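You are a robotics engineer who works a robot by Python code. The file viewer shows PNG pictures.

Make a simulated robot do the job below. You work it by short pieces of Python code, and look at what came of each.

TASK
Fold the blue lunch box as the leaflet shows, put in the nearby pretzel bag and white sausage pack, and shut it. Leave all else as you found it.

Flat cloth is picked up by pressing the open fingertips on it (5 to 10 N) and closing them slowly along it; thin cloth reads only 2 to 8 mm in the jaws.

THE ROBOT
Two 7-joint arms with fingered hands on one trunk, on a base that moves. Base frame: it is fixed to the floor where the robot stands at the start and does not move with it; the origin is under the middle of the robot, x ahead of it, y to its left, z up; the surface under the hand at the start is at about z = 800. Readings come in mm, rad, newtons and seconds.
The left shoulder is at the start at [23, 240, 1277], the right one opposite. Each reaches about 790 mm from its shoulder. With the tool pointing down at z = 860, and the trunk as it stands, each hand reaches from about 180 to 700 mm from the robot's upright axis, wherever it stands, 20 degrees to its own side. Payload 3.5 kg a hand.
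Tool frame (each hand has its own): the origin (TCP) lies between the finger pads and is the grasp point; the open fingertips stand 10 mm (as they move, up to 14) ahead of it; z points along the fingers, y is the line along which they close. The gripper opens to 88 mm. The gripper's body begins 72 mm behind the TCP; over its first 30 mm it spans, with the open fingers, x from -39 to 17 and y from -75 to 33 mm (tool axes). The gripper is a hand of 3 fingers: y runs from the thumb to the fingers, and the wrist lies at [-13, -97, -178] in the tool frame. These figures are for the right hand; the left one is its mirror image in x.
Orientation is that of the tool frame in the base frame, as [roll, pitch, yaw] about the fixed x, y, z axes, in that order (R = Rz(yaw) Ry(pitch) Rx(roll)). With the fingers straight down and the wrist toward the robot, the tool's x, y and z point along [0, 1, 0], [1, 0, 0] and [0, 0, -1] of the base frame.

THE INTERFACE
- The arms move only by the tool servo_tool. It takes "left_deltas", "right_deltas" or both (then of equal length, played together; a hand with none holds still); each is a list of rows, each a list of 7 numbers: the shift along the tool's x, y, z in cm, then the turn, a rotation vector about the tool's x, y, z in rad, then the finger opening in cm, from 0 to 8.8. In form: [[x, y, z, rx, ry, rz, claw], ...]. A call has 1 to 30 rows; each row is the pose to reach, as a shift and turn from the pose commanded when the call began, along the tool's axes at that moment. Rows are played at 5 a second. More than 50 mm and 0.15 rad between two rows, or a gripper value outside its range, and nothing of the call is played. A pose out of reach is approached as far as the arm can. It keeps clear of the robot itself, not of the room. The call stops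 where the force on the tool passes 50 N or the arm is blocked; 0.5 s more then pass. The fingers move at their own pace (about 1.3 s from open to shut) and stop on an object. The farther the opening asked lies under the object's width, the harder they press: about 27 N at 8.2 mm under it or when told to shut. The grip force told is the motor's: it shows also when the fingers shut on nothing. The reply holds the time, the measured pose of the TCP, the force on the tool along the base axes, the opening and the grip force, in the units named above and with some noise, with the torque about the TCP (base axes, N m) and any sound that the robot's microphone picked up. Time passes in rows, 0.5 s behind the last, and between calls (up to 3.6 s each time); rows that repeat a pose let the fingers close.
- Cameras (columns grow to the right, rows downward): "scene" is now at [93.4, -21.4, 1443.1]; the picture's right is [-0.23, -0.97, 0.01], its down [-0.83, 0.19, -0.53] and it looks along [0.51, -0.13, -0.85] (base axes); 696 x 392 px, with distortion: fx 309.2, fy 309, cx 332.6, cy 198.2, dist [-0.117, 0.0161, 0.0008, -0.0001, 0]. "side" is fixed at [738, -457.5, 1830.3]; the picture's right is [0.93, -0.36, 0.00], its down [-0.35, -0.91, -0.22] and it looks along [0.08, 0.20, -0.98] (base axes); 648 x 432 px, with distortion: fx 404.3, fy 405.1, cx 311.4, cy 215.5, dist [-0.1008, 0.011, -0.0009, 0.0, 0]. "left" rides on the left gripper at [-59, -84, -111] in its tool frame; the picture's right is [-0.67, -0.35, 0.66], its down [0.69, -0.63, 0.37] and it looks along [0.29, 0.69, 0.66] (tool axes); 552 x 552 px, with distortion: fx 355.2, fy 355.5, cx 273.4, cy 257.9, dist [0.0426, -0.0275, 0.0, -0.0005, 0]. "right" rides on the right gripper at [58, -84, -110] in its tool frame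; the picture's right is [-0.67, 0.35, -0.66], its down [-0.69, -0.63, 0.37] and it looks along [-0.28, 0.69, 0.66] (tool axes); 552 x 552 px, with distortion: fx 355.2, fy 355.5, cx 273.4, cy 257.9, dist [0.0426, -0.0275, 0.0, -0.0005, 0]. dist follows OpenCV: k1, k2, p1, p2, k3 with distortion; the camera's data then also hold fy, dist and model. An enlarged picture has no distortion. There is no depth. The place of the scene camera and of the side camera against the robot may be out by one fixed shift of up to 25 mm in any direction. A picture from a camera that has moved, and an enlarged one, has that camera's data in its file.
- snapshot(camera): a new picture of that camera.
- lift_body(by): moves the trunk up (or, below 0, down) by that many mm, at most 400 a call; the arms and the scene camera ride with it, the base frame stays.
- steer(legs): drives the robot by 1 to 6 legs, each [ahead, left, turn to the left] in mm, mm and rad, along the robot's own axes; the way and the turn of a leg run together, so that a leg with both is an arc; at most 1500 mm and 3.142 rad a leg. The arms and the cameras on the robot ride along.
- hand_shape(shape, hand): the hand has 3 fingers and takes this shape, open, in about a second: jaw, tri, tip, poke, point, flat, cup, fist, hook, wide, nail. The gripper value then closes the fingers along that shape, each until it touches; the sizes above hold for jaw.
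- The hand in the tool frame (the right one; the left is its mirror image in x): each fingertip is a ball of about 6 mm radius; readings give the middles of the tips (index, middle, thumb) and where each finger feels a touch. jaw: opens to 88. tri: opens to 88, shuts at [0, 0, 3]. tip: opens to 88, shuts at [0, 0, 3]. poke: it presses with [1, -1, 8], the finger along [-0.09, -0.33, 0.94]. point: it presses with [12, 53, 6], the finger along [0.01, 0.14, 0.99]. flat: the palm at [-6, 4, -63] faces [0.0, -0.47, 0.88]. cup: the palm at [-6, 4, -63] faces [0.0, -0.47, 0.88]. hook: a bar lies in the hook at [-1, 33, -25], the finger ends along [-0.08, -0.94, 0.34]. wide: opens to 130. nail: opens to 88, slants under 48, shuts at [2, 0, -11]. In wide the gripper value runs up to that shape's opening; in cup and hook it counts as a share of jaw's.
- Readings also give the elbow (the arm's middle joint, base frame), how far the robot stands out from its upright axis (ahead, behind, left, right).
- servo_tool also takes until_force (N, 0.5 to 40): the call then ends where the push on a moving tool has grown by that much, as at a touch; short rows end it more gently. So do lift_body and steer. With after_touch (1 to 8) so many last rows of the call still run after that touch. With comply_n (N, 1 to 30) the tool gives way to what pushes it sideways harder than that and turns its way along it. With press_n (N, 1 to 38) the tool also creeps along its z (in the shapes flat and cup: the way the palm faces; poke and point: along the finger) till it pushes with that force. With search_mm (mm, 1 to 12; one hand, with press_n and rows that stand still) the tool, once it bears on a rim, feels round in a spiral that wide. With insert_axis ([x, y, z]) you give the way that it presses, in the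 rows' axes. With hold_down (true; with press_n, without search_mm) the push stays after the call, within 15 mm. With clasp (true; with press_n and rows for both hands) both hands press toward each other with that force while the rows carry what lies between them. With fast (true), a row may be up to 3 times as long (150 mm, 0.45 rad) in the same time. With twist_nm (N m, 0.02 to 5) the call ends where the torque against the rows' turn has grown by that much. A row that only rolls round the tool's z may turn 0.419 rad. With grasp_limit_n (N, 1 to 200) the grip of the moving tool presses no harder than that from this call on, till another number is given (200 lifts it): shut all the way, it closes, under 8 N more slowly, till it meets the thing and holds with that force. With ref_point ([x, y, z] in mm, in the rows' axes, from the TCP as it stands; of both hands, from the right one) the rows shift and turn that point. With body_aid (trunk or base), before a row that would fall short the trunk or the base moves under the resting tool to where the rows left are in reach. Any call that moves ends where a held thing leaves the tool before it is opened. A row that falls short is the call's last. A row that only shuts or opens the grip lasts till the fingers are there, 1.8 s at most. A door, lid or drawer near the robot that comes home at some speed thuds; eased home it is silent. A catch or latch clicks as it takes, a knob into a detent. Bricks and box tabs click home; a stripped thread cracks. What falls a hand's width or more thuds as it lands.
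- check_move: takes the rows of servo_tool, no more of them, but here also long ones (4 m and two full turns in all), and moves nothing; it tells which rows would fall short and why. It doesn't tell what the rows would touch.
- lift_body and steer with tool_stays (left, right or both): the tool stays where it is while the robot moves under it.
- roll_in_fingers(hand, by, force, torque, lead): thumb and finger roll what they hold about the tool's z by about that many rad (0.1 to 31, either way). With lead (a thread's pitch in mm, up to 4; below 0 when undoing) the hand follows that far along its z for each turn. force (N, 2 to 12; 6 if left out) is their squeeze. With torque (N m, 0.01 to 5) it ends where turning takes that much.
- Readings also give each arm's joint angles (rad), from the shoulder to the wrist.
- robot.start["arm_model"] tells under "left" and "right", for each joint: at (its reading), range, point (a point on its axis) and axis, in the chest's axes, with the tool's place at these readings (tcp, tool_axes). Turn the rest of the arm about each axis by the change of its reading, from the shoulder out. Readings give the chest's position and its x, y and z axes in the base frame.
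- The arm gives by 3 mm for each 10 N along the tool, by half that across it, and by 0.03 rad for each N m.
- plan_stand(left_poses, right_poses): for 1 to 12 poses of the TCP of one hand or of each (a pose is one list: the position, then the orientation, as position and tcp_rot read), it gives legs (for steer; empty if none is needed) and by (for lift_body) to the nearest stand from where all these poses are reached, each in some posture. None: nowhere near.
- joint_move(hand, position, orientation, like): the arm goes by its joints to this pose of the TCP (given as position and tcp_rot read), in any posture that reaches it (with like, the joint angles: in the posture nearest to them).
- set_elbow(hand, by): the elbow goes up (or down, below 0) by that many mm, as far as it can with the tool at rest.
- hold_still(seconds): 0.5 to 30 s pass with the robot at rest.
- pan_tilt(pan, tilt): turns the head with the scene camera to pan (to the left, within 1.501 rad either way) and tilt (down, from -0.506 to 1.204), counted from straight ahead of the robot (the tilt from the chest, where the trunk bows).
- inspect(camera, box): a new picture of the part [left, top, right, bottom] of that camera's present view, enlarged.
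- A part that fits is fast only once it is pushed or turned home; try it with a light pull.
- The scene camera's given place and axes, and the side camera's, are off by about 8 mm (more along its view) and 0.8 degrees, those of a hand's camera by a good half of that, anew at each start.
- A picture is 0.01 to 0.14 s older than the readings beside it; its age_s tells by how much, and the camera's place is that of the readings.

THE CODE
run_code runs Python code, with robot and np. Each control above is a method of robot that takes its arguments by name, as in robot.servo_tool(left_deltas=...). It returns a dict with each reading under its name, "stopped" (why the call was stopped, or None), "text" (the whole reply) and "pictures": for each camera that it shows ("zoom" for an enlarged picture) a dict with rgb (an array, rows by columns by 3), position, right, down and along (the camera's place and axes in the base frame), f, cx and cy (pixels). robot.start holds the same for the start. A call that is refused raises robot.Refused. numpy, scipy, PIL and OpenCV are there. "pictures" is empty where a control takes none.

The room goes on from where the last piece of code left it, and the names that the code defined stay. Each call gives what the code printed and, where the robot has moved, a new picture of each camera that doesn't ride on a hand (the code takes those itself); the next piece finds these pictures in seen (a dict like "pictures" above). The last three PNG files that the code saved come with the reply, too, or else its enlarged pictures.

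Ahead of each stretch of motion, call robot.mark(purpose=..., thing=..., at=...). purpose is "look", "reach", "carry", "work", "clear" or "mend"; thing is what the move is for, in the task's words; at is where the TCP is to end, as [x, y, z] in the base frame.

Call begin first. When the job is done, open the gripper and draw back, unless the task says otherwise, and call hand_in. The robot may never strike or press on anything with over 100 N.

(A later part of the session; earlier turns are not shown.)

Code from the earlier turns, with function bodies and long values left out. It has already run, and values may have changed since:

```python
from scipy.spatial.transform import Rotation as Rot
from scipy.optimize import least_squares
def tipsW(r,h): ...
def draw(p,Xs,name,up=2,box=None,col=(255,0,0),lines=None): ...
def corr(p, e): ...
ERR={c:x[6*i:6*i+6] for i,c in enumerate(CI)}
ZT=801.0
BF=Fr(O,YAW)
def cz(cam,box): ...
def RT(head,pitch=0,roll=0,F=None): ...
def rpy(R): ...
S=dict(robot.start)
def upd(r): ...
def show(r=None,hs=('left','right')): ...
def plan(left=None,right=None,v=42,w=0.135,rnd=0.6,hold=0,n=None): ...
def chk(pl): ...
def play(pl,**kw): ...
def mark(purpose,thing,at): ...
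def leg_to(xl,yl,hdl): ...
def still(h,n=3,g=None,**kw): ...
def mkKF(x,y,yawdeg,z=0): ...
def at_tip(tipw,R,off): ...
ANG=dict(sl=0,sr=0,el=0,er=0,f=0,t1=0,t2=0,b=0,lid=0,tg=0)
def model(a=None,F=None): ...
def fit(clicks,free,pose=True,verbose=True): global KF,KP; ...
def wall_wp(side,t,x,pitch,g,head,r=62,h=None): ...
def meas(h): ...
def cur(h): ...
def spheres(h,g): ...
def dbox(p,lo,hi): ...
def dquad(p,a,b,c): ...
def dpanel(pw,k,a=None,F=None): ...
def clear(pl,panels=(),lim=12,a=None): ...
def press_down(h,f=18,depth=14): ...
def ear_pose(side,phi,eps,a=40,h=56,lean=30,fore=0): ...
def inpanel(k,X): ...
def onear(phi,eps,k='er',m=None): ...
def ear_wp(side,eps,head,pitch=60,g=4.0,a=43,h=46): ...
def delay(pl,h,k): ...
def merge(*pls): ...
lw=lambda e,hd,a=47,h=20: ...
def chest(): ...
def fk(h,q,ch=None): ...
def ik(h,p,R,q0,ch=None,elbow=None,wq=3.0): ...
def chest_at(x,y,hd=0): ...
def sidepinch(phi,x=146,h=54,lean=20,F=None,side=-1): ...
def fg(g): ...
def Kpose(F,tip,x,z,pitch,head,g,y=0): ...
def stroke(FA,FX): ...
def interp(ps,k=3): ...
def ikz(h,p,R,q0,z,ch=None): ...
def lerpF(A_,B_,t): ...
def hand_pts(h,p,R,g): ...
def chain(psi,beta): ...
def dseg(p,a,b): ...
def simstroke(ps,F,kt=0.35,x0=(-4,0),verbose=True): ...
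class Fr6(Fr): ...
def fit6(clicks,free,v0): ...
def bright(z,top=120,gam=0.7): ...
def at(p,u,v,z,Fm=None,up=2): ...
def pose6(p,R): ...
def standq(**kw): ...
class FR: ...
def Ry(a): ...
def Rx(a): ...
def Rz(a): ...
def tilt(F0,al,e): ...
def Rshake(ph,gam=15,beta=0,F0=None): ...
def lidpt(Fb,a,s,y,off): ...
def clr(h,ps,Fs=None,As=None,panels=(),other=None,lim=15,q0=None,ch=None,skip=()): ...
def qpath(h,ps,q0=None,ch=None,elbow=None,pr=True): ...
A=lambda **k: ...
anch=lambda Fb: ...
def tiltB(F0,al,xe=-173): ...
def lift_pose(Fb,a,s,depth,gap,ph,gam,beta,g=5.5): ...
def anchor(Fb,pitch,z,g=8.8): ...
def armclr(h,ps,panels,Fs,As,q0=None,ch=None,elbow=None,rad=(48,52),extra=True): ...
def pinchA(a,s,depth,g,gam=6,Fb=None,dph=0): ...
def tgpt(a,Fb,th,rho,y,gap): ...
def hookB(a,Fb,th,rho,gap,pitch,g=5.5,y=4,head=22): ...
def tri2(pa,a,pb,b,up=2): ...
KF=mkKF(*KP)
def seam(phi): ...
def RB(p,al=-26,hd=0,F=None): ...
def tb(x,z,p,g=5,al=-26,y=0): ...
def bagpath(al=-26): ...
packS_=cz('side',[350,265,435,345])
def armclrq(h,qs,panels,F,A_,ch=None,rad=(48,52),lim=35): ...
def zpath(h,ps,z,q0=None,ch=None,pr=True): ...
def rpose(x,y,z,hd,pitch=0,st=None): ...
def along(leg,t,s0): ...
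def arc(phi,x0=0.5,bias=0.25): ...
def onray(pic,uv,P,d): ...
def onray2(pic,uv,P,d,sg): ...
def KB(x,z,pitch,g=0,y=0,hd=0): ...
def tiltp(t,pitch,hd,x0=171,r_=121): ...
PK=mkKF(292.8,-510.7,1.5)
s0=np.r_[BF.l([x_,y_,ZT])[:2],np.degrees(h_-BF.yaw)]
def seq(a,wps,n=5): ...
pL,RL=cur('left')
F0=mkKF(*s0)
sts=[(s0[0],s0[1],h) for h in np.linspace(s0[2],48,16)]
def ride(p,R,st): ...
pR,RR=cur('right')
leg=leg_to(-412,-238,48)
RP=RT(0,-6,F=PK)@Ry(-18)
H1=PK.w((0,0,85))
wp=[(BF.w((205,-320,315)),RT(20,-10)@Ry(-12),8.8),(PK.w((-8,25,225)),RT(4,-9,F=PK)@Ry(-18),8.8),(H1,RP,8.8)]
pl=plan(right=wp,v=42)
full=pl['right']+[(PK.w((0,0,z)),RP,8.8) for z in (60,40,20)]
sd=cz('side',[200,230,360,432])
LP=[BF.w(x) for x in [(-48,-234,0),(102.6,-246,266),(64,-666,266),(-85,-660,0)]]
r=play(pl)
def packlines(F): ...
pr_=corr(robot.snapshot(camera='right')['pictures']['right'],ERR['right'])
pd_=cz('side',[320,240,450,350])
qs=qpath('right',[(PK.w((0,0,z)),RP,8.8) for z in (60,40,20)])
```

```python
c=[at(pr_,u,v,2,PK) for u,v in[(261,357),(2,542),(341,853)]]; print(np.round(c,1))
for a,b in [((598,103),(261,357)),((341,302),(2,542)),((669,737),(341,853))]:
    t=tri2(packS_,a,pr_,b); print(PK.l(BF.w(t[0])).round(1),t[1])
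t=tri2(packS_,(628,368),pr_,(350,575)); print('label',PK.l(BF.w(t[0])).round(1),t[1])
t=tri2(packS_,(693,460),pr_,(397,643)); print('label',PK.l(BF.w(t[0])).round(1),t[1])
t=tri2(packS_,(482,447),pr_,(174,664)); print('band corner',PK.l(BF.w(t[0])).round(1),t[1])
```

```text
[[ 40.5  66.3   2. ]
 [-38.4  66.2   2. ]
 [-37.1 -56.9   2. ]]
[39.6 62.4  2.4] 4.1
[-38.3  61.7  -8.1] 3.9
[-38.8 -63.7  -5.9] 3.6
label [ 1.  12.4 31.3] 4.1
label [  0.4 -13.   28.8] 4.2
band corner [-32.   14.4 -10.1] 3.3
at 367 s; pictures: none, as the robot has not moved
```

```python
GP=PK.w((1.2,3,19.5))
mark('reach','white sausage pack',GP)
r=play(plan(right=[(PK.w((1.2,3,45)),RP,8.8,14),(GP,RP,8.8,7)],v=14),until_force=5); show(r,('right',))
if not r.get('stopped'):
    r=still('right',2,g=0,grasp_limit_n=18); show(r,('right',))
pr_=corr(robot.snapshot(camera='right')['pictures']['right'],ERR['right']); draw(pr_,list(tipsW(S,'right')),'b.png',2,lines=packlines(PK))
```

```text
| right joints allow a turn about the tool's z of: [2.094, -0.175]
right tcp [ 294.6 -505.9   19.7] y [ 0.99  0.02 -0.11] z [-0.09 -0.31 -0.95] F [-0.9  0.2 -0.3] w 85.9 g 0.1 elbow [  48. -521.  434.]
   tips [[342.3, -500.5, 10.7], [343.8, -514.8, 13.4], [243.2, -507.2, 23.7]] q [0.99, 1.78, -1.91, 1.52, 1.01, -0.57, 1.55]
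t 370.5 robot [-412.4 -236.5] 47.5 chest [-412. -237.  381.]
 | left_mean force: [0.23, -0.05, -0.17]
 | right_mean force: [-0.14, -0.07, -0.03]
 | right_touch: [[5.4, 36.6, 3.9], [-8.8, 35.6, 3.8], [0.1, -33.9, 1.4]]
 | right joints allow a turn about the tool's z of: [2.094, -0.175]
right tcp [ 294.6 -505.8   20. ] y [ 0.99  0.02 -0.11] z [-0.09 -0.31 -0.95] F [-0.6  0.5  0.2] w 67.2 g 18.2 elbow [  49. -519.  433.]
   tips [[334.4, -501.4, 10.4], [334.7, -514.2, 15.1], [257.4, -507.4, 20.9]] q [0.99, 1.78, -1.91, 1.52, 1.01, -0.57, 1.56]
t 372.0 robot [-412.4 -236.5] 47.5 chest [-412. -237.  381.]
at 372 s; pictures: scene, side, b.png
```

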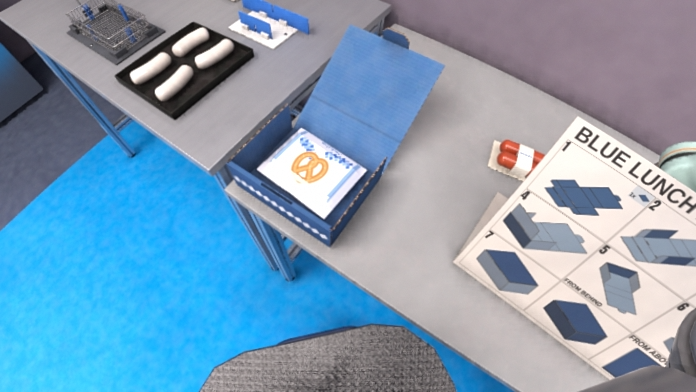

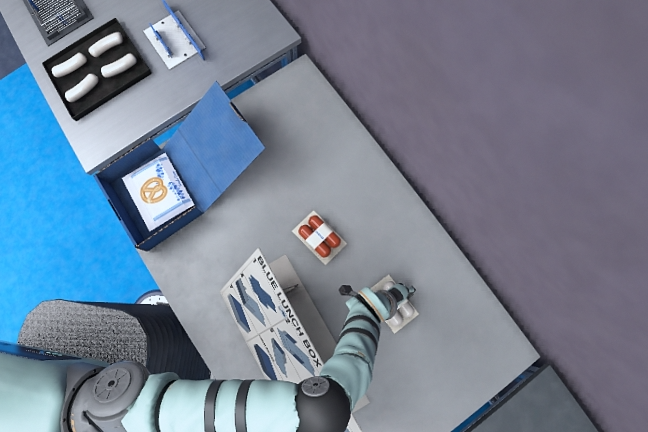

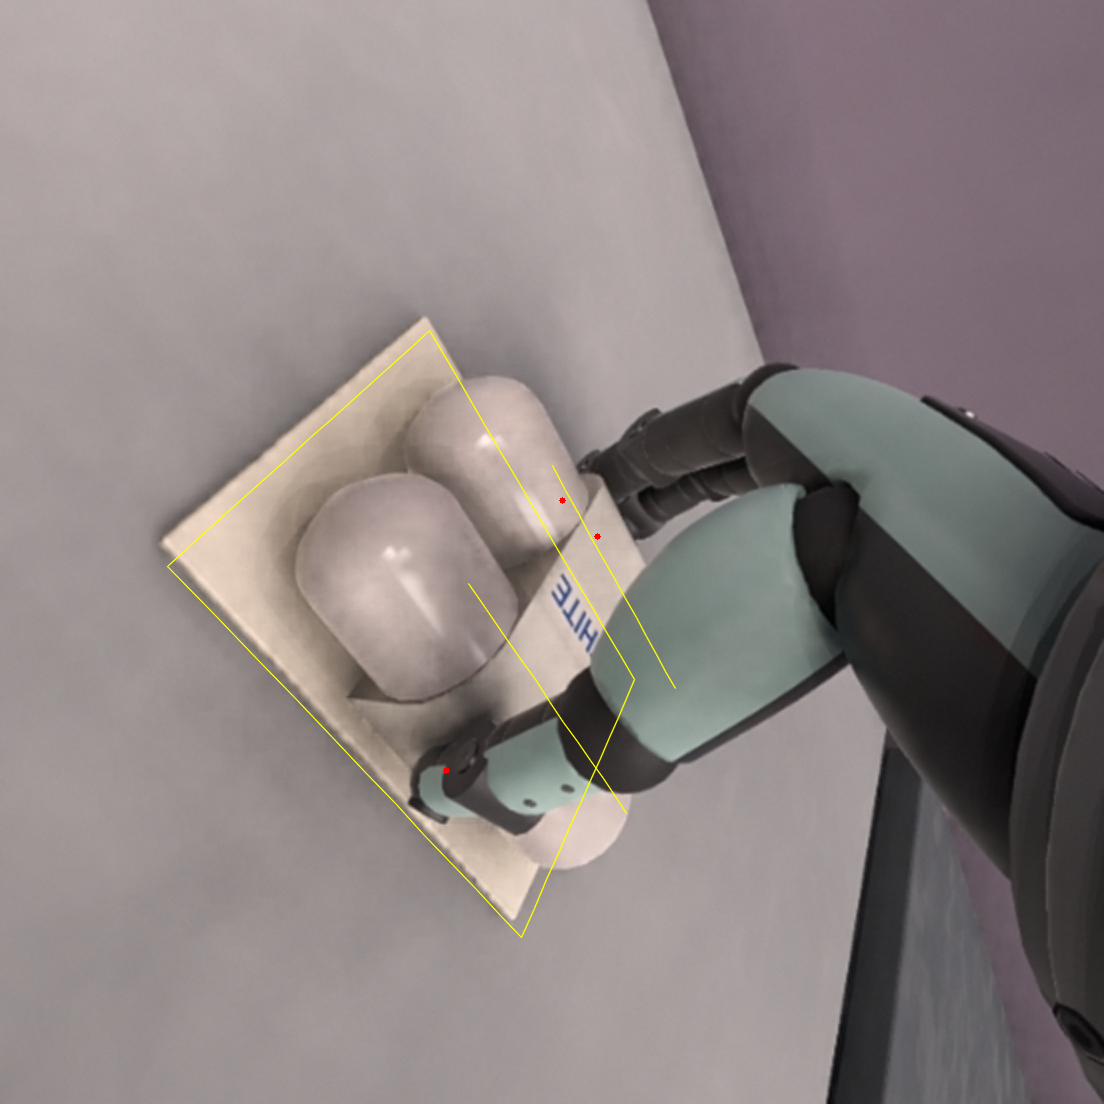

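```python
p,R=cur('right')
def Rh(hd): return Rot.from_euler('z',hd-1.5,degrees=True).as_matrix()@R
for fh in (90,0):
    wp=[(p+[0,0,40],R,0,18),(PK.w((-8,30,215)),Rh(5),0),(BF.w((205,-300,305)),Rh(25 if fh else 15),0),(BF.w((70,-70,250)),Rh(65 if fh else 20),0),(KF.w((104,-4,135)),Rh(fh),0),(KF.w((100,0,75)),Rh(fh),0,20)]
    pl=plan(right=wp,v=40); print(fh,len(pl['right']),chk(pl).split('\n')[0])
    full=pl['right']+[(KF.w((100,0,44)),Rh(fh),8.0)]
    qs=qpath('right',full,pr=False); armclrq('right',qs,('sr','f','lid'),KF,ANG,lim=50); clr('right',[(a,b,7) for a,b,g in full],KF,ANG,('lid','b','sr','f','t2','sl'),lim=40)
    for q in qs[::4]+[qs[-1]]: print(q.round(2),BF.l(fk('right',q)[2][3]).round(0),BF.l(fk('right',q)[2][5]).round(0))
```

```text
90 28 every row is in reach
right arm near: {'fore-leaf': (2.0, 28), 'upper-leaf': (-2.0, 28)}
right 29 near: {'idx-table': (14.2, 0), 'mid-table': (17.5, 0), 'thumb-table': (24.4, 0), 'thumb-leaf': (21.2, 14)}
[ 1.01  1.8  -1.91  1.53  1.04 -0.58  1.52] [  47. -523.  437.] [ 215. -465.  211.]
[ 1.17  2.08 -1.74  1.74  1.38 -0.86  1.17] [  -6. -563.  489.] [ 208. -454.  331.]
[ 1.29  2.2  -1.44  1.99  1.63 -1.26  1.12] [ -33. -577.  505.] [ 165. -381.  435.]
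[ 1.41  2.01 -1.21  2.19  1.79 -1.58  1.28] [   9. -546.  495.] [  99. -273.  480.]
[ 1.45  1.63 -1.19  2.3   1.7  -1.64  1.37] [  75. -457.  467.] [  29. -174.  448.]
[ 1.43  1.17 -1.24  2.21  1.48 -1.62  1.34] [ 103. -332.  414.] [-35. -81. 390.]
[ 1.34  0.78 -1.33  1.97  1.21 -1.49  1.16] [  77. -237.  343.] [-88.  -5. 307.]
[ 1.21  0.69 -1.4   1.84  0.99 -1.37  1.14] [  62. -233.  292.] [-92.   0. 226.]
[ 1.21  0.69 -1.4   1.84  0.99 -1.37  1.14] [  62. -233.  292.] [-92.   0. 226.]
0 28 every row is in reach
right arm near: {'fore-leaf': (27.2, 0)}
right 29 near: {'idx-table': (14.2, 0), 'mid-table': (17.5, 0), 'thumb-table': (24.4, 0), 'thumb-leaf': (28.4, 14)}
[ 1.01  1.8  -1.91  1.53  1.04 -0.58  1.52] [  47. -523.  437.] [ 215. -465.  211.]
[ 1.17  2.08 -1.74  1.74  1.38 -0.86  1.17] [  -6. -563.  489.] [ 208. -454.  331.]
[ 1.29  2.18 -1.42  1.99  1.64 -1.32  1.22] [ -28. -574.  504.] [ 167. -375.  435.]
[ 1.41  1.93 -1.19  2.16  1.88 -1.84  1.63] [  26. -528.  489.] [ 102. -251.  480.]
[ 1.59  1.44 -1.3   2.18  2.02 -2.19  2.21] [  91. -400.  467.] [  22. -121.  448.]
[ 1.71  0.91 -1.52  1.92  2.1  -2.25  2.65] [  77. -239.  452.] [-58.   7. 390.]
[ 1.68  0.42 -1.62  1.44  2.14 -2.21  2.85] [   4. -125.  398.] [-123.  116.  307.]
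[ 1.51  0.31 -1.63  1.28  1.92 -2.11  2.77] [ -13. -118.  337.] [-127.  121.  226.]
[ 1.51  0.31 -1.63  1.28  1.92 -2.11  2.77] [ -13. -118.  337.] [-127.  121.  226.]
at 372 s; pictures: scene, side
```

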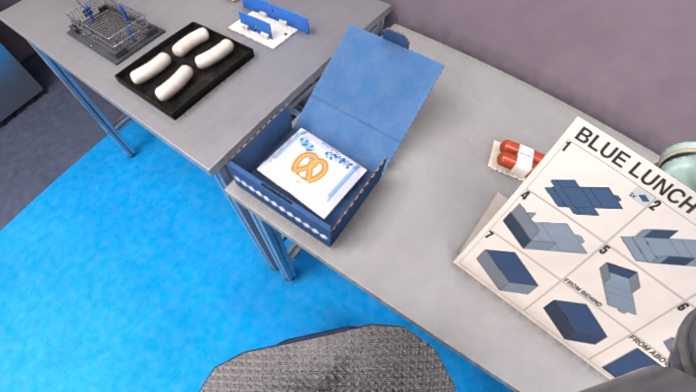

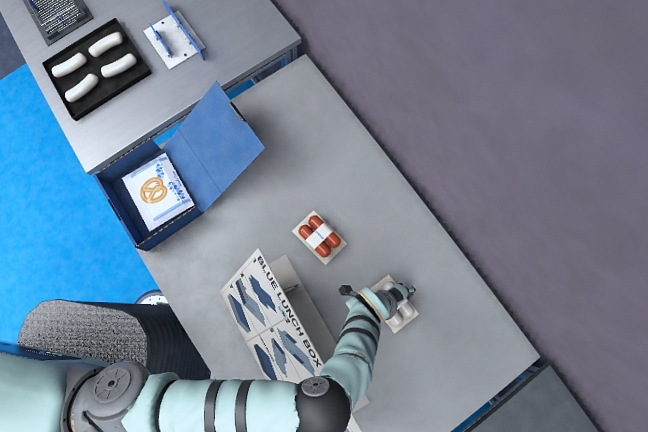

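```python
x_,y_,h_=S['robot x, y, heading']; s0=np.r_[BF.l([x_,y_,ZT])[:2],np.degrees(h_-BF.yaw)]
ST3=(-475,85,0); ch3=chest_at(*ST3)
p,R=cur('right'); Rpk=R.copy()
def Rh(hd): return Rot.from_euler('z',hd-1.5,degrees=True).as_matrix()@Rpk
hov=rpose(425,-50,215,0,0)[0]; print(BF.l(hov))
wp=[(p+[0,0,40],R,0,18),(PK.w((-5,30,215)),Rh(5),0),(BF.w((215,-290,305)),Rh(22),0),(BF.w((70,-70,275)),Rh(40),0),(hov,Rh(s0[2]+8),0)]
pLt,RLt=rpose(330,350,250,-5,10)
pl=plan(right=wp,left=[(*rpose(230,470,220,5,10),4.4),(pLt,RLt,4.4)],v=40); print(len(pl['right']),chk(pl).split('\n')[0])
qs=qpath('right',pl['right'],pr=False); armclrq('right',qs,('sr','f','lid'),KF,ANG,lim=60); clr('right',[(a,b,7) for a,b,g in pl['right']],KF,ANG,('lid','b','sr','f','tg'),lim=50,other=pl['left'])
print(qs[-1].round(2),BF.l(fk('right',qs[-1])[2][3]).round(0))
ql=qpath('left',pl['left'],pr=False); print('left',ql[-1].round(2),BF.l(fk('left',ql[-1])[2][3]).round(0))
leg=leg_to(*ST3); sts=[along(leg,t,s0) for t in np.linspace(0,1,7)]; print(np.round(sts,0))
for st in sts: armclrq('right',[qs[-1]],(),KF,ANG,chest_at(*st),lim=90)
F0=mkKF(*s0); a=ride(*pl['right'][-1][:2],ST3); print('after drive',KF.l(a[0]))
ps=seq(a,[(KF.w((104,0,110)),Rh(0),7),(KF.w((104,0,44)),Rh(0),7)],3); q3=qpath('right',ps,qs[-1],ch3); armclrq('right',q3,('f','sr'),KF,ANG,ch3,lim=60)
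```

```text
[-88.443  43.05  215.   ]
25 left hand would fall short: row 16, 17, 18, 19, 20, 21, 22, 23, 24, 25 (row 16: joint 1, 4 at its end (1 is at the shoulder); short by 7.0 mm and 0.0 rad; the last pose is in reach with the trunk moved by 50.0 mm; with body_aid the robot looks for a place from which the rows are in reach)
right arm near: {'fore-leaf': (27.1, 0)}
right 25 near: {'idx-table': (14.1, 0), 'mid-table': (17.4, 0), 'thumb-table': (24.2, 0), 'thumb2-table': (46.7, 0), 'pip-table': (40.7, 0), 'thumb-leaf': (34.9, 14)}
[ 1.71  0.69 -1.4   2.05  1.81 -2.09  2.17] [  49. -181.  438.]
left [-1.15  1.56  1.19  2.51  1.36 -0.91  1.09] [-824.   99.  449.]
[[-412. -237.   48.]
 [-441. -188.   40.]
 [-463. -137.   32.]
 [-478.  -82.   24.]
 [-484.  -27.   16.]
 [-484.   30.    8.]
 [-475.   85.    0.]]
right arm near: {}
right arm near: {}
right arm near: {}
right arm near: {}
right arm near: {}
right arm near: {}
right arm near: {}
after drive [ 99.5 -43.  215. ]
0 [ 1.67  0.6  -1.46  1.99  1.75 -2.08  2.24] err 0.0 elbow [-116. -197.  416.] wrist [-130.   85.  362.]
1 [ 1.62  0.51 -1.5   1.9   1.69 -2.07  2.29] err 0.0 elbow [-113. -177.  393.] wrist [-127.  103.  327.]
2 [ 1.57  0.42 -1.54  1.8   1.63 -2.06  2.33] err 0.0 elbow [-113. -156.  368.] wrist [-123.  121.  292.]
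3 [ 1.53  0.4  -1.56  1.77  1.57 -2.03  2.32] err 0.0 elbow [-115. -154.  352.] wrist [-123.  121.  270.]
4 [ 1.48  0.38 -1.58  1.74  1.51 -2.    2.3 ] err 0.0 elbow [-117. -153.  337.] wrist [-123.  121.  248.]
5 [ 1.44  0.36 -1.6   1.7   1.44 -1.96  2.28] err 0.0 elbow [-121. -150.  321.] wrist [-123.  121.  226.]
right arm near: {}
at 372 s; pictures: scene, side
```

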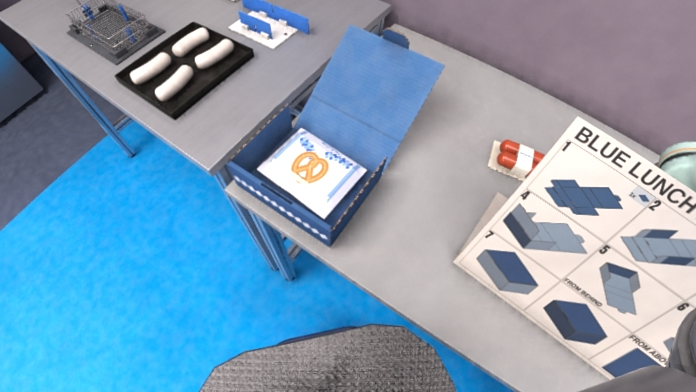

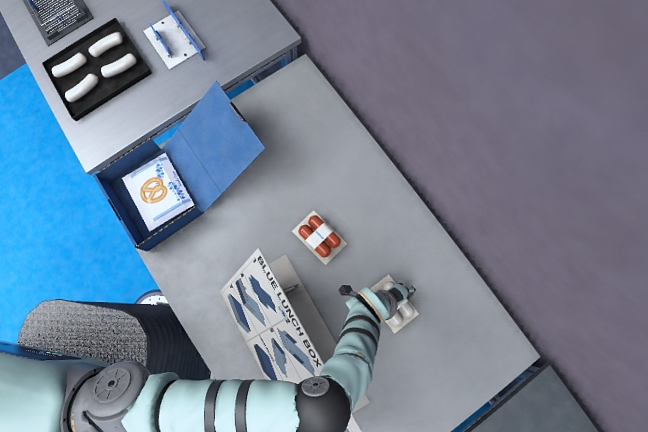

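```python
pl=plan(right=wp,v=38); c=chk(pl); print(c.split('\n')[0])
mark('carry','white sausage pack',hov)
r=play(pl); show(r,('right',))
pr_=corr(robot.snapshot(camera='right')['pictures']['right'],ERR['right']); draw(pr_,list(tipsW(S,'right')),'b.png',2)
```

```text
every row is in reach
 | right_touch: [[4.8, 38.3, 4.1], [-9.0, 36.3, 3.7], [0.0, -33.7, 0.6]]
 | right joints allow a turn about the tool's z of: [1.047, -2.269]
right tcp [-89.8  43.4 210.3] y [ 0.57  0.81 -0.11] z [ 0.19 -0.26 -0.95] F [ 1.1 -0.2 -1.4] w 65.4 g 18.2 elbow [  51. -176.  444.]
   tips [[-70.4, 76.9, 201.0], [-60.0, 69.3, 205.9], [-110.7, 11.9, 212.3]] q [1.75, 0.69, -1.44, 2.07, 1.82, -2.06, 2.19]
t 378.4 robot [-412.4 -236.5] 47.5 chest [-413. -234.  377.]
at 378 s; pictures: scene, side, b.png
```

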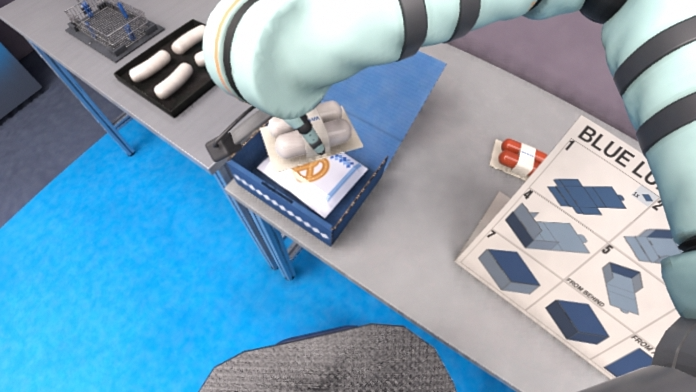

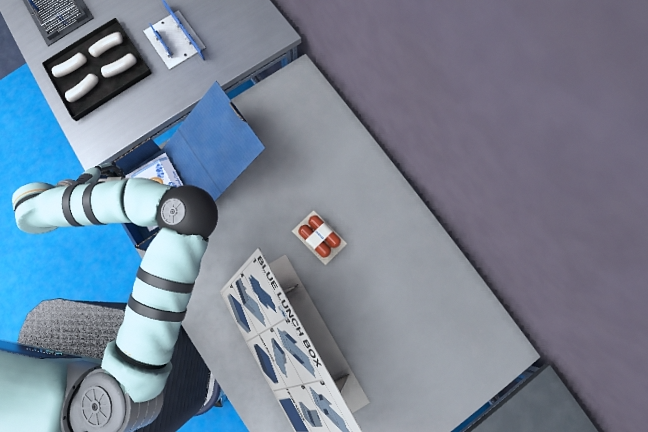

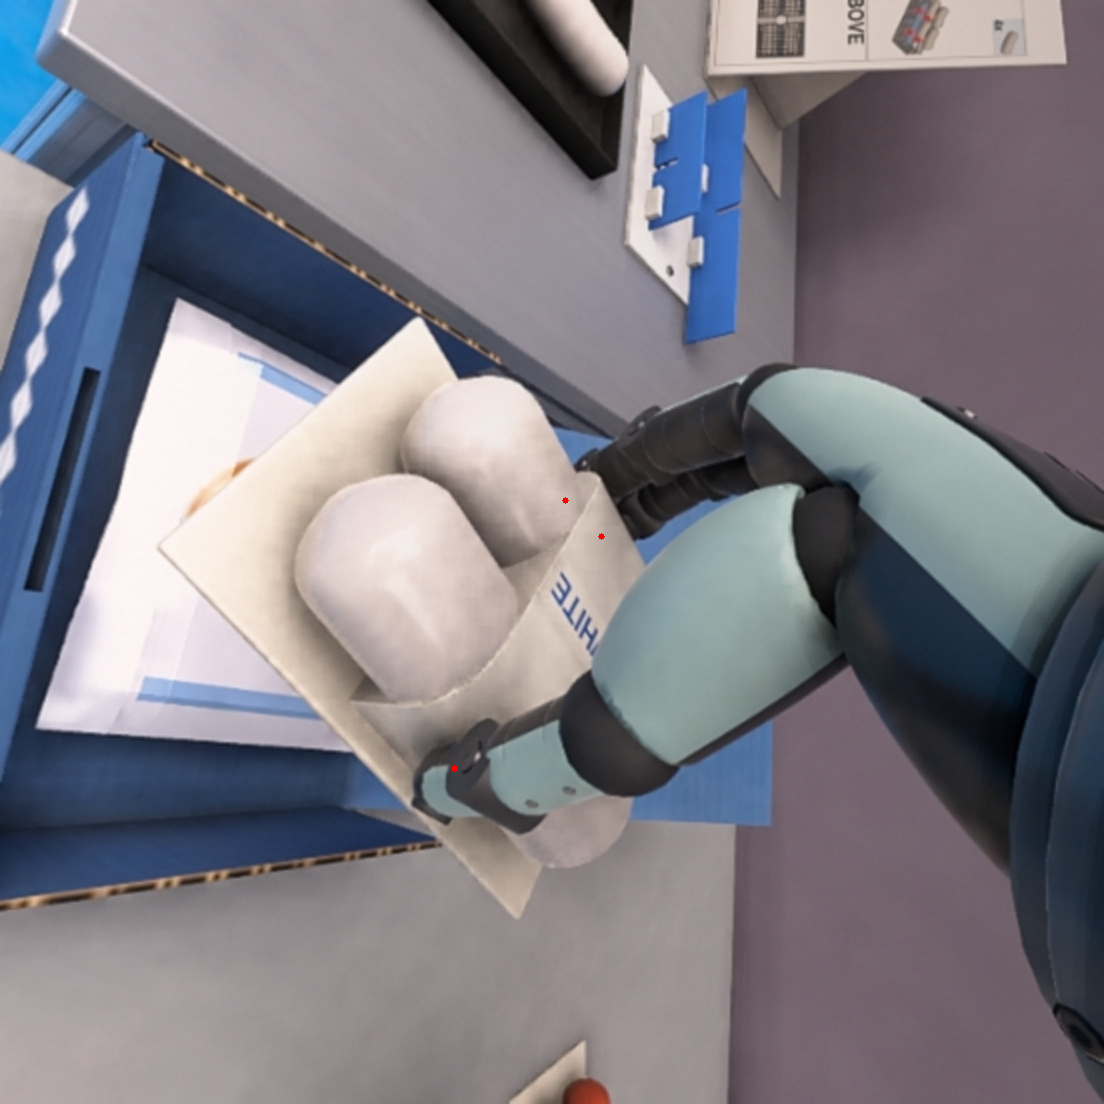

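```python
def u2(t): t=np.radians(t); return np.array([np.cos(t),np.sin(t)])
def chain(b,th):
    H2=np.array([177,1.5])+81*u2(b); return H2,H2+176*u2(th)
def ball(b,th,d): H2,E=chain(b,th); return E-d*u2(th)+7.5*u2(th-90)
def FP(c,pitch,g,y=-52,hd=0,F=None):
    F=F or KF; R=RT(hd,pitch,F=F); return (at_tip(F.w((c[0],y,c[1])),R,fg(g)+[-2,0,0]),R,g)
def tip(b,th,tg=72): H2,E=chain(b,th); return E+0.5*u2(th)+35.5*u2(th+tg)
for zt in (100,90,82,72,60):
    s=least_squares(lambda x:tip(*x)-[1.75,zt],[80,168]); print(zt,s.x.round(1),chain(*s.x)[1].round(1))
def lidpath(y=-52,hd=0):
    L=[FP(chain(32,37)[1]+[16,35],10,5.5,y,hd),FP(chain(32,37)[1]+[12,-12],10,5.5,y,hd)]
    L+=[FP(chain(b,th)[1]+[6,-13],10,5.5,y,hd) for b,th in[(40,46),(52,61)]]
    L+=[FP(ball(b,th,d),p_,g,y,hd) for b,th,d,p_,g in[(66,79,18,10,5.5),(80,99,26,12,5),(85,115,33,16,4.5),(86,135,38,22,4),(84,152,38,27,3.5),(79,167,38,30,3),(86,176,38,25,6),(90,180,38,22,7)]]
    return L
for st in [(-475,85,0),(-460,110,0),(-460,60,5)]:
    ch=chest_at(*st); print(st)
    L=lidpath(); ps=seq((KF.w((104,0,110)),Rh(0)),L,2); qs=qpath('right',ps,q3[2],ch,pr=False)
    for q,pp in list(zip(qs,ps))[1::2]: pts=fk('right',q,ch); print(q.round(2),round(np.linalg.norm(pts[0]-pp[0]),1),BF.l(pts[2][3]).round(0),BF.l(pts[2][5]).round(0))
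    armclrq('right',qs,('f','sr'),KF,ANG,ch,lim=60)
```

```text
100 [ 79.8 164.1] [ 22.  129.3]
90 [ 79.3 167.1] [ 20.5 120.4]
82 [ 79.2 169.5] [ 19.2 113.1]
72 [ 79.3 172.5] [ 17.5 104. ]
60 [ 80.  176.2] [15.4 92.9]
(-475, 85, 0)
[ 1.56  0.52 -1.37  1.08  1.17 -1.16  1.45] 0.0 [-113. -182.  375.] [ 93.  15. 340.]
[ 1.5   0.49 -1.4   1.05  1.07 -1.09  1.49] 0.0 [-115. -179.  350.] [ 89.  15. 293.]
[ 1.52  0.6  -1.39  1.3   1.11 -1.24  1.63] 0.0 [-117. -208.  369.] [ 58.  15. 322.]
[ 1.58  0.72 -1.38  1.59  1.19 -1.43  1.81] 0.0 [-124. -237.  396.] [  9.  15. 361.]
[ 1.63  0.82 -1.39  1.91  1.29 -1.63  2.06] 0.0 [-134. -260.  421.] [-62.  15. 384.]
[ 1.67  0.86 -1.44  2.19  1.34 -1.84  2.36] 0.0 [-138. -267.  434.] [-137.   15.  380.]
[ 1.67  0.82 -1.53  2.36  1.32 -2.03  2.64] 0.0 [-133. -257.  427.] [-189.   15.  354.]
[ 1.6   0.7  -1.66  2.46  1.3  -2.37  3.  ] 0.0 [-122. -232.  393.] [-241.   15.  306.]
[ 1.17  0.62 -1.53  2.46  1.16 -2.78  3.  ] 0.0 [-153. -246.  267.] [-271.   15.  260.]
[ 1.12  0.59 -1.66  2.39  0.95 -2.72  3.  ] 0.0 [-161. -243.  248.] [-282.   15.  217.]
[ 1.03  0.56 -1.66  2.4   0.96 -2.75  3.  ] 0.0 [-178. -244.  221.] [-301.   15.  207.]
[ 0.99  0.56 -1.65  2.4   0.98 -2.74  2.99] 0.0 [-184. -245.  213.] [-306.   15.  206.]
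right arm near: {}
(-460, 110, 0)
[ 1.53  0.63 -1.35  1.23  1.15 -1.19  1.51] 0.0 [-104. -191.  375.] [ 93.  15. 340.]
[ 1.46  0.6  -1.39  1.21  1.05 -1.13  1.55] 0.0 [-105. -189.  350.] [ 89.  15. 293.]
[ 1.49  0.69 -1.37  1.43  1.09 -1.27  1.66] 0.0 [-110. -213.  368.] [ 58.  15. 322.]
[ 1.54  0.81 -1.36  1.7   1.19 -1.45  1.83] 0.0 [-119. -240.  395.] [  9.  15. 361.]
[ 1.59  0.91 -1.37  2.01  1.29 -1.65  2.07] 0.0 [-130. -261.  420.] [-62.  15. 384.]
[ 1.63  0.95 -1.42  2.29  1.34 -1.86  2.37] 0.0 [-135. -267.  431.] [-137.   15.  380.]
[ 1.62  0.9  -1.51  2.46  1.31 -2.07  2.65] 0.0 [-129. -257.  422.] [-189.   15.  354.]
[ 0.19 -0.04 -0.63  2.51  0.12 -2.06  1.05] 0.5 [-371.  -97.   77.] [-240.   16.  306.]
[-0.13 -0.07 -0.71  2.51 -0.24 -1.55  0.79] 0.0 [-468.  -90.   78.] [-272.   15.  259.]
[-0.19  0.07 -0.75  2.44 -0.38 -1.35  0.91] 0.0 [-489. -130.   80.] [-282.   15.  217.]
[-0.28  0.09 -0.79  2.45 -0.38 -1.37  0.93] 0.0 [-516. -133.   87.] [-301.   15.  207.]
[-0.31  0.08 -0.79  2.45 -0.36 -1.39  0.92] 0.0 [-525. -131.   91.] [-306.   15.  206.]
right arm near: {}
(-460, 60, 5)
[ 1.54  0.64 -1.37  1.27  1.15 -1.28  1.63] 0.0 [ -79. -212.  378.] [ 93.  15. 340.]
[ 1.47  0.61 -1.4   1.25  1.05 -1.22  1.68] 0.0 [ -81. -209.  353.] [ 89.  15. 293.]
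[ 1.5   0.69 -1.39  1.45  1.11 -1.36  1.79] 0.0 [ -83. -230.  371.] [ 58.  15. 322.]
[ 1.56  0.8  -1.38  1.71  1.22 -1.55  1.96] 0.0 [ -88. -253.  399.] [  9.  15. 361.]
[ 1.63  0.87 -1.4   2.01  1.35 -1.76  2.21] 0.0 [ -94. -267.  425.] [-62.  15. 384.]
[ 1.7   0.87 -1.47  2.27  1.44 -1.97  2.55] 0.0 [ -95. -262.  442.] [-137.   15.  380.]
[ 1.74  0.8  -1.59  2.41  1.46 -2.17  2.87] 0.0 [ -88. -238.  443.] [-189.   15.  354.]
[ 1.14  0.65 -1.29  2.5   1.44 -2.86  3.  ] 6.2 [-113. -254.  269.] [-233.    5.  305.]
[ 0.68  0.45 -1.21  2.47  0.77 -2.83  2.5 ] 0.0 [-205. -240.  145.] [-271.   15.  260.]
[ 0.73  0.51 -1.4   2.4   0.63 -2.73  2.61] 0.0 [-196. -252.  157.] [-282.   15.  217.]
[ 0.65  0.48 -1.42  2.4   0.63 -2.75  2.63] 0.0 [-218. -251.  139.] [-301.   15.  207.]
[ 0.61  0.47 -1.42  2.4   0.65 -2.75  2.62] 0.0 [-228. -251.  132.] [-306.   15.  206.]
right arm near: {}
at 378 s; pictures: none, as the robot has not moved
```

```python
def lidpath(y=-52,hd=0):
    L=[FP(chain(32,37)[1]+[16,35],14,5.5,y,0),FP(chain(32,37)[1]+[12,-12],14,5.5,y,0)]
    L+=[FP(chain(b,th)[1]+[6,-13],14,5.5,y,0) for b,th in[(40,46),(52,61)]]
    L+=[FP(ball(b,th,d),p_,g,y,hd*k) for b,th,d,p_,g,k in[(66,79,18,14,5.5,0),(80,99,26,14,5,0.1),(85,115,33,16,4.5,.3),(86,135,38,20,4,.7),(84,152,38,24,3.5,1),(79,167,38,26,3,1),(86,176,38,22,6,1),(90,180,38,20,7,1)]]
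    return L
for st,hd in [((-510,110,0),0),((-510,110,0),20),((-510,160,0),10),((-490,130,-8),15)]:
    ch=chest_at(*st); print(st,hd)
    L=lidpath(hd=hd); ps=seq((KF.w((104,0,44)),Rh(0)),[(KF.w((104,0,130)),Rh(0),7)]+L,2); qs=qpath('right',ps,q3[5],ch,pr=False)
    for q,pp in list(zip(qs,ps))[1::4]+[(qs[-1],ps[-1])]: pts=fk('right',q,ch); print(q.round(2),round(np.linalg.norm(pts[0]-pp[0]),1),BF.l(pts[2][3]).round(0),BF.l(pts[2][5]).round(0))
    print('min q4',min(q[3] for q in qs).round(2))
```

```text
(-510, 110, 0) 0
[ 1.59  0.53 -1.5   1.79  1.62 -2.    2.18] 0.0 [-147. -158.  379.] [-123.  121.  312.]
[ 1.49  0.46 -1.43  0.89  1.01 -0.91  1.39] 0.0 [-150. -147.  345.] [ 79.  15. 282.]
[ 1.55  0.74 -1.4   1.5   1.08 -1.29  1.73] 0.0 [-161. -220.  392.] [ -1.  15. 350.]
[ 1.61  0.93 -1.42  2.13  1.22 -1.71  2.21] 0.0 [-183. -265.  424.] [-142.   15.  375.]
[ 1.51  0.86 -1.56  2.41  1.11 -2.1   2.66] 0.0 [-176. -256.  386.] [-236.   15.  313.]
[ 1.32  0.73 -1.74  2.38  0.87 -2.32  2.86] 0.0 [-179. -241.  317.] [-275.   15.  230.]
[ 1.22  0.69 -1.76  2.4   0.91 -2.38  2.92] 0.0 [-188. -239.  284.] [-302.   15.  212.]
[ 1.22  0.69 -1.76  2.4   0.91 -2.38  2.92] 0.0 [-188. -239.  284.] [-302.   15.  212.]
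min q4 0.89
(-510, 110, 0) 20
[ 1.59  0.53 -1.5   1.79  1.62 -2.    2.18] 0.0 [-147. -158.  379.] [-123.  121.  312.]
[ 1.49  0.46 -1.43  0.89  1.01 -0.91  1.39] 0.0 [-150. -147.  345.] [ 79.  15. 282.]
[ 1.55  0.74 -1.4   1.5   1.08 -1.29  1.73] 0.0 [-161. -220.  392.] [ -1.  15. 350.]
[ 1.6   0.95 -1.41  2.14  1.2  -1.67  2.16] 0.0 [-186. -270.  423.] [-142.    9.  375.]
[ 1.42  1.03 -1.51  2.46  0.8  -1.67  2.23] 0.0 [-206. -305.  383.] [-228.  -27.  313.]
[ 1.2   1.   -1.67  2.44  0.3  -1.59  2.24] 0.0 [-224. -316.  324.] [-260.  -47.  230.]
[ 1.13  0.98 -1.72  2.47  0.32 -1.65  2.25] 0.0 [-231. -317.  302.] [-287.  -49.  212.]
[ 1.13  0.98 -1.72  2.47  0.32 -1.65  2.25] 0.0 [-231. -317.  302.] [-287.  -49.  212.]
min q4 0.89
(-510, 160, 0) 10
[ 1.56  0.69 -1.51  1.91  1.57 -1.96  2.14] 0.0 [-157. -155.  384.] [-123.  121.  312.]
[ 1.45  0.59 -1.4   0.99  1.   -0.88  1.35] 0.0 [-156. -138.  346.] [ 79.  15. 282.]
[ 1.5   0.87 -1.37  1.57  1.06 -1.23  1.65] 0.0 [-177. -208.  390.] [ -1.  15. 350.]
[ 1.53  1.11 -1.37  2.2   1.16 -1.59  2.06] 0.0 [-214. -262.  420.] [-142.   12.  375.]
[ 1.34  1.15 -1.47  2.51  0.82 -1.73  2.27] 0.0 [-233. -285.  380.] [-234.   -6.  313.]
[ 0.2   0.66 -0.64  2.46  0.25 -1.5   1.28] 0.0 [-411. -245.  128.] [-270.  -17.  230.]
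[ 0.1   0.67 -0.68  2.49  0.24 -1.53  1.29] 0.0 [-443. -250.  127.] [-297.  -18.  212.]
[ 0.1   0.67 -0.68  2.49  0.24 -1.53  1.29] 0.0 [-443. -250.  127.] [-297.  -18.  212.]
min q4 0.99
(-490, 130, -8) 15
[ 1.6   0.43 -1.48  1.78  1.59 -1.99  2.12] 0.0 [-162. -157.  374.] [-123.  121.  312.]
[ 1.52  0.31 -1.41  0.79  1.03 -0.86  1.28] 0.0 [-163. -129.  341.] [ 79.  15. 282.]
[ 1.58  0.62 -1.38  1.45  1.07 -1.25  1.65] 0.0 [-176. -210.  386.] [ -1.  15. 350.]
[ 1.61  0.85 -1.39  2.11  1.18 -1.63  2.09] 0.0 [-204. -267.  416.] [-142.   11.  375.]
[ 1.43  0.92 -1.5   2.43  0.82 -1.7   2.22] 0.0 [-225. -298.  373.] [-231.  -17.  313.]
[ 1.23  0.89 -1.68  2.42  0.34 -1.65  2.24] 0.0 [-244. -306.  313.] [-266.  -32.  230.]
[ 1.15  0.87 -1.72  2.45  0.37 -1.71  2.25] 0.0 [-253. -307.  291.] [-292.  -34.  212.]
[ 1.15  0.87 -1.72  2.45  0.37 -1.71  2.25] 0.0 [-253. -307.  291.] [-292.  -34.  212.]
min q4 0.79
at 378 s; pictures: none, as the robot has not moved
```

```python
ST3=(-515,80,0); leg=leg_to(*ST3); print(leg)
mark('carry','white sausage pack',ride(*cur('right'),ST3)[0])
r=upd(robot.steer(legs=[leg])); show(r)
ps_=cz('scene',[130,0,440,330]); draw(ps_,list(tipsW(S,'right')),'a.png',2,lines=model(ANG,KF))
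pr_=corr(robot.snapshot(camera='right')['pictures']['right'],ERR['right']); draw(pr_,list(tipsW(S,'right')),'b.png',2,lines=model(ANG,KF))
```

```text
[34.578017393021604, 340.7195659833876, -0.8291015603377616]
 | right_touch: [[5.4, 36.4, 4.4], [-9.5, 35.6, 3.7], [0.0, -33.9, 0.7]]
left tcp [-441.4  579.1  174.4] y [0.96 0.23 0.14] z [ 0.19 -0.21 -0.96] F [-0.2 -0.1  0.3] w 42.7 g 0.1 elbow [-627.  403.  132.]
   tips [[-412.6, 580.2, 176.7], [-415.8, 593.6, 173.0], [-468.2, 571.9, 167.9]] q [-0.42, 0.24, 1.66, 2.23, 2.55, -2.48, 0.57]
right tcp [-87.3  20.7 209. ] y [ 0.99  0.12 -0.11] z [-0.06 -0.32 -0.95] F [ 0.1 -1.  -1.1] w 65.5 g 18.0 elbow [-158. -230.  444.]
   tips [[-49.6, 28.9, 199.6], [-47.1, 15.7, 203.1], [-124.4, 15.7, 209.8]] q [1.75, 0.69, -1.44, 2.07, 1.82, -2.06, 2.19]
t 381.6 robot [-511.9   69.2] -0.2 chest [-509.   73.  378.]
at 382 s; pictures: scene, side, a.png, b.png
```

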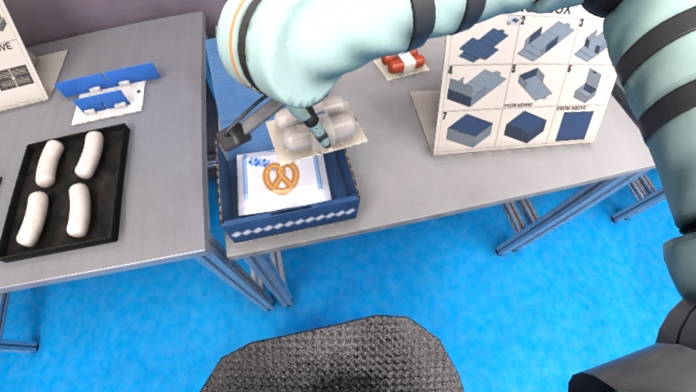

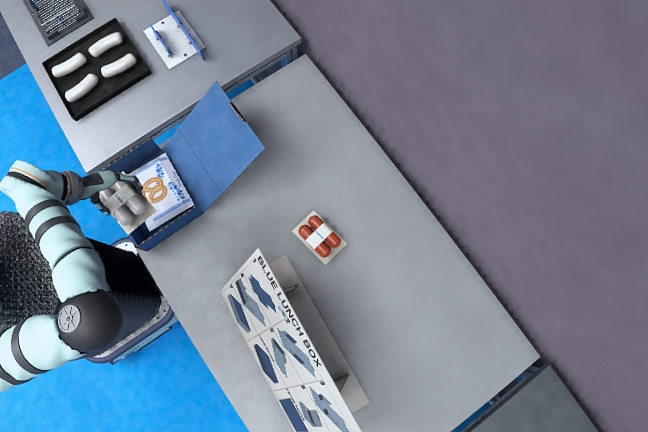

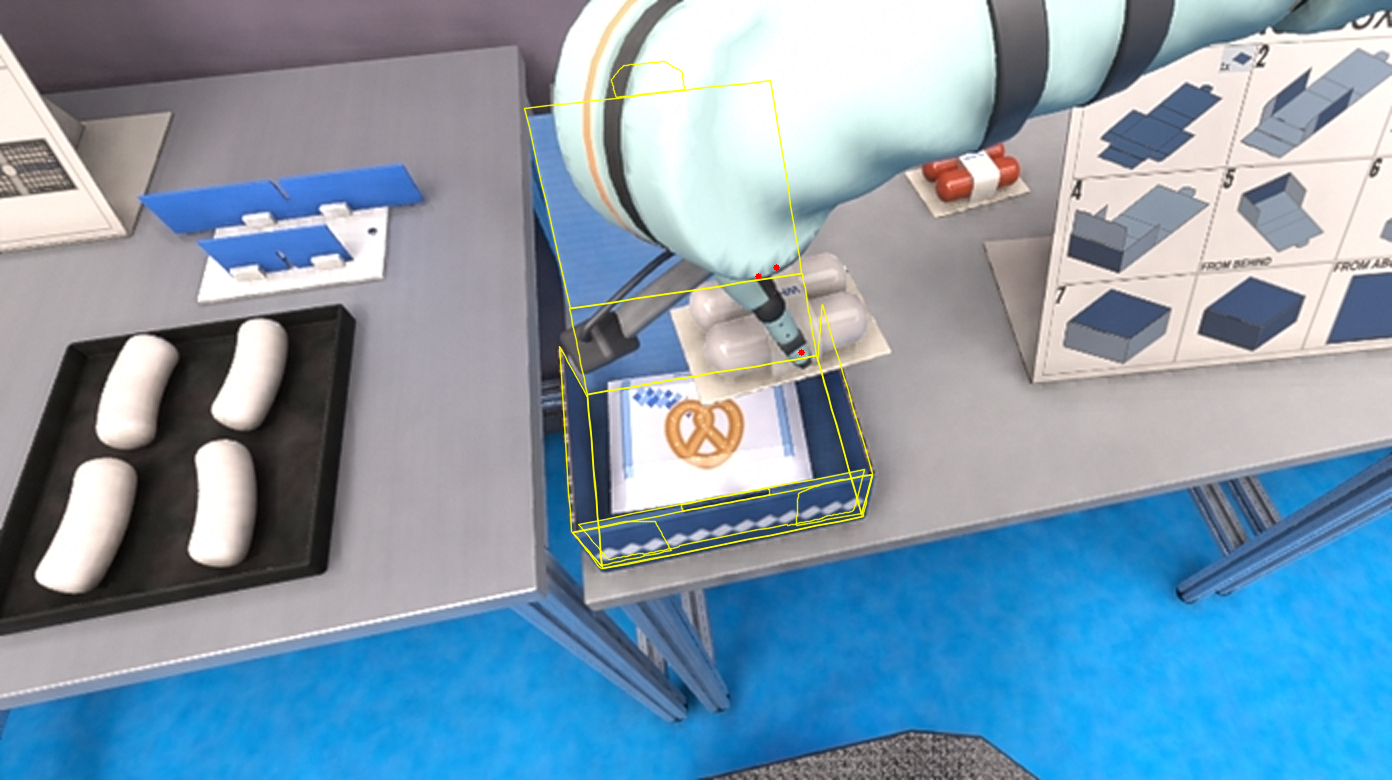

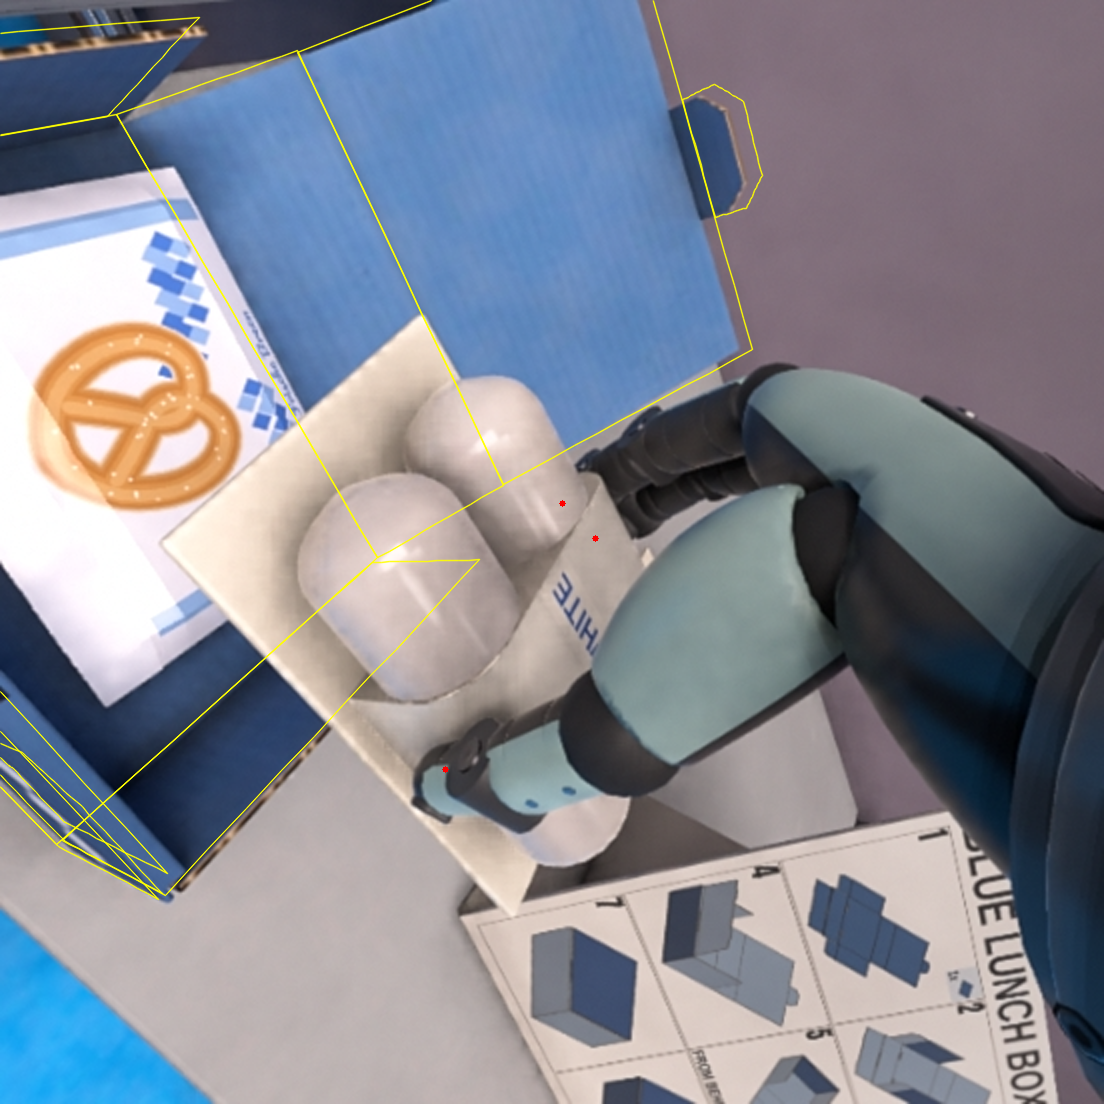

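```python
PP=KF.w((106,4,42))
pl=plan(right=[(KF.w((100,-4,130)),Rh(1),0),(KF.w((106,4,62)),Rh(0),0,20)],v=32); print(chk(pl).split('\n')[0])
mark('carry','white sausage pack',PP)
r=play(pl)
r=play(plan(right=[(PP,Rh(0),0)],v=4),until_force=2.5); show(r,('right',)); print(KF.l(cur('right')[0]))
pr_=corr(robot.snapshot(camera='right')['pictures']['right'],ERR['right']); draw(pr_,list(tipsW(S,'right')),'b.png',2,lines=model(ANG,KF))
pd_=cz('side',[70,70,290,270]); draw(pd_,list(tipsW(S,'right')),'a.png',2,lines=model(ANG,KF))
```

```text
every row is in reach
STOPPED: stopped in row 6 (right hand): the force on the tool changed by as much as was asked; the commanded pose now lies on the row's line, as far along as the tool got
 | right_touch: [[4.7, 36.8, 4.3], [-8.1, 36.0, 3.8], [-0.2, -34.3, 0.7]]
 | right joints allow a turn about the tool's z of: [1.047, -2.443]
 | stopped in row 6 (right hand): the force on the tool changed by as much as was asked; the commanded pose now lies on the row's line, as far along as the tool got
right tcp [-44.1  83.7  50.7] y [ 0.99  0.   -0.1 ] z [-0.1  -0.31 -0.95] F [ 0.4 -0.1 -0.7] w 64.9 g 18.4 elbow [-156. -147.  323.]
   tips [[-5.6, 87.4, 42.1], [-5.3, 74.3, 45.8], [-81.1, 83.8, 52.0]] q [1.48, 0.3, -1.57, 1.54, 1.44, -1.89, 2.14]
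t 385.3 robot [-512.    69.1] -0.2 chest [-509.   73.  378.]
[105.432   5.735  50.7  ]
at 385 s; pictures: scene, side, b.png, a.png
```

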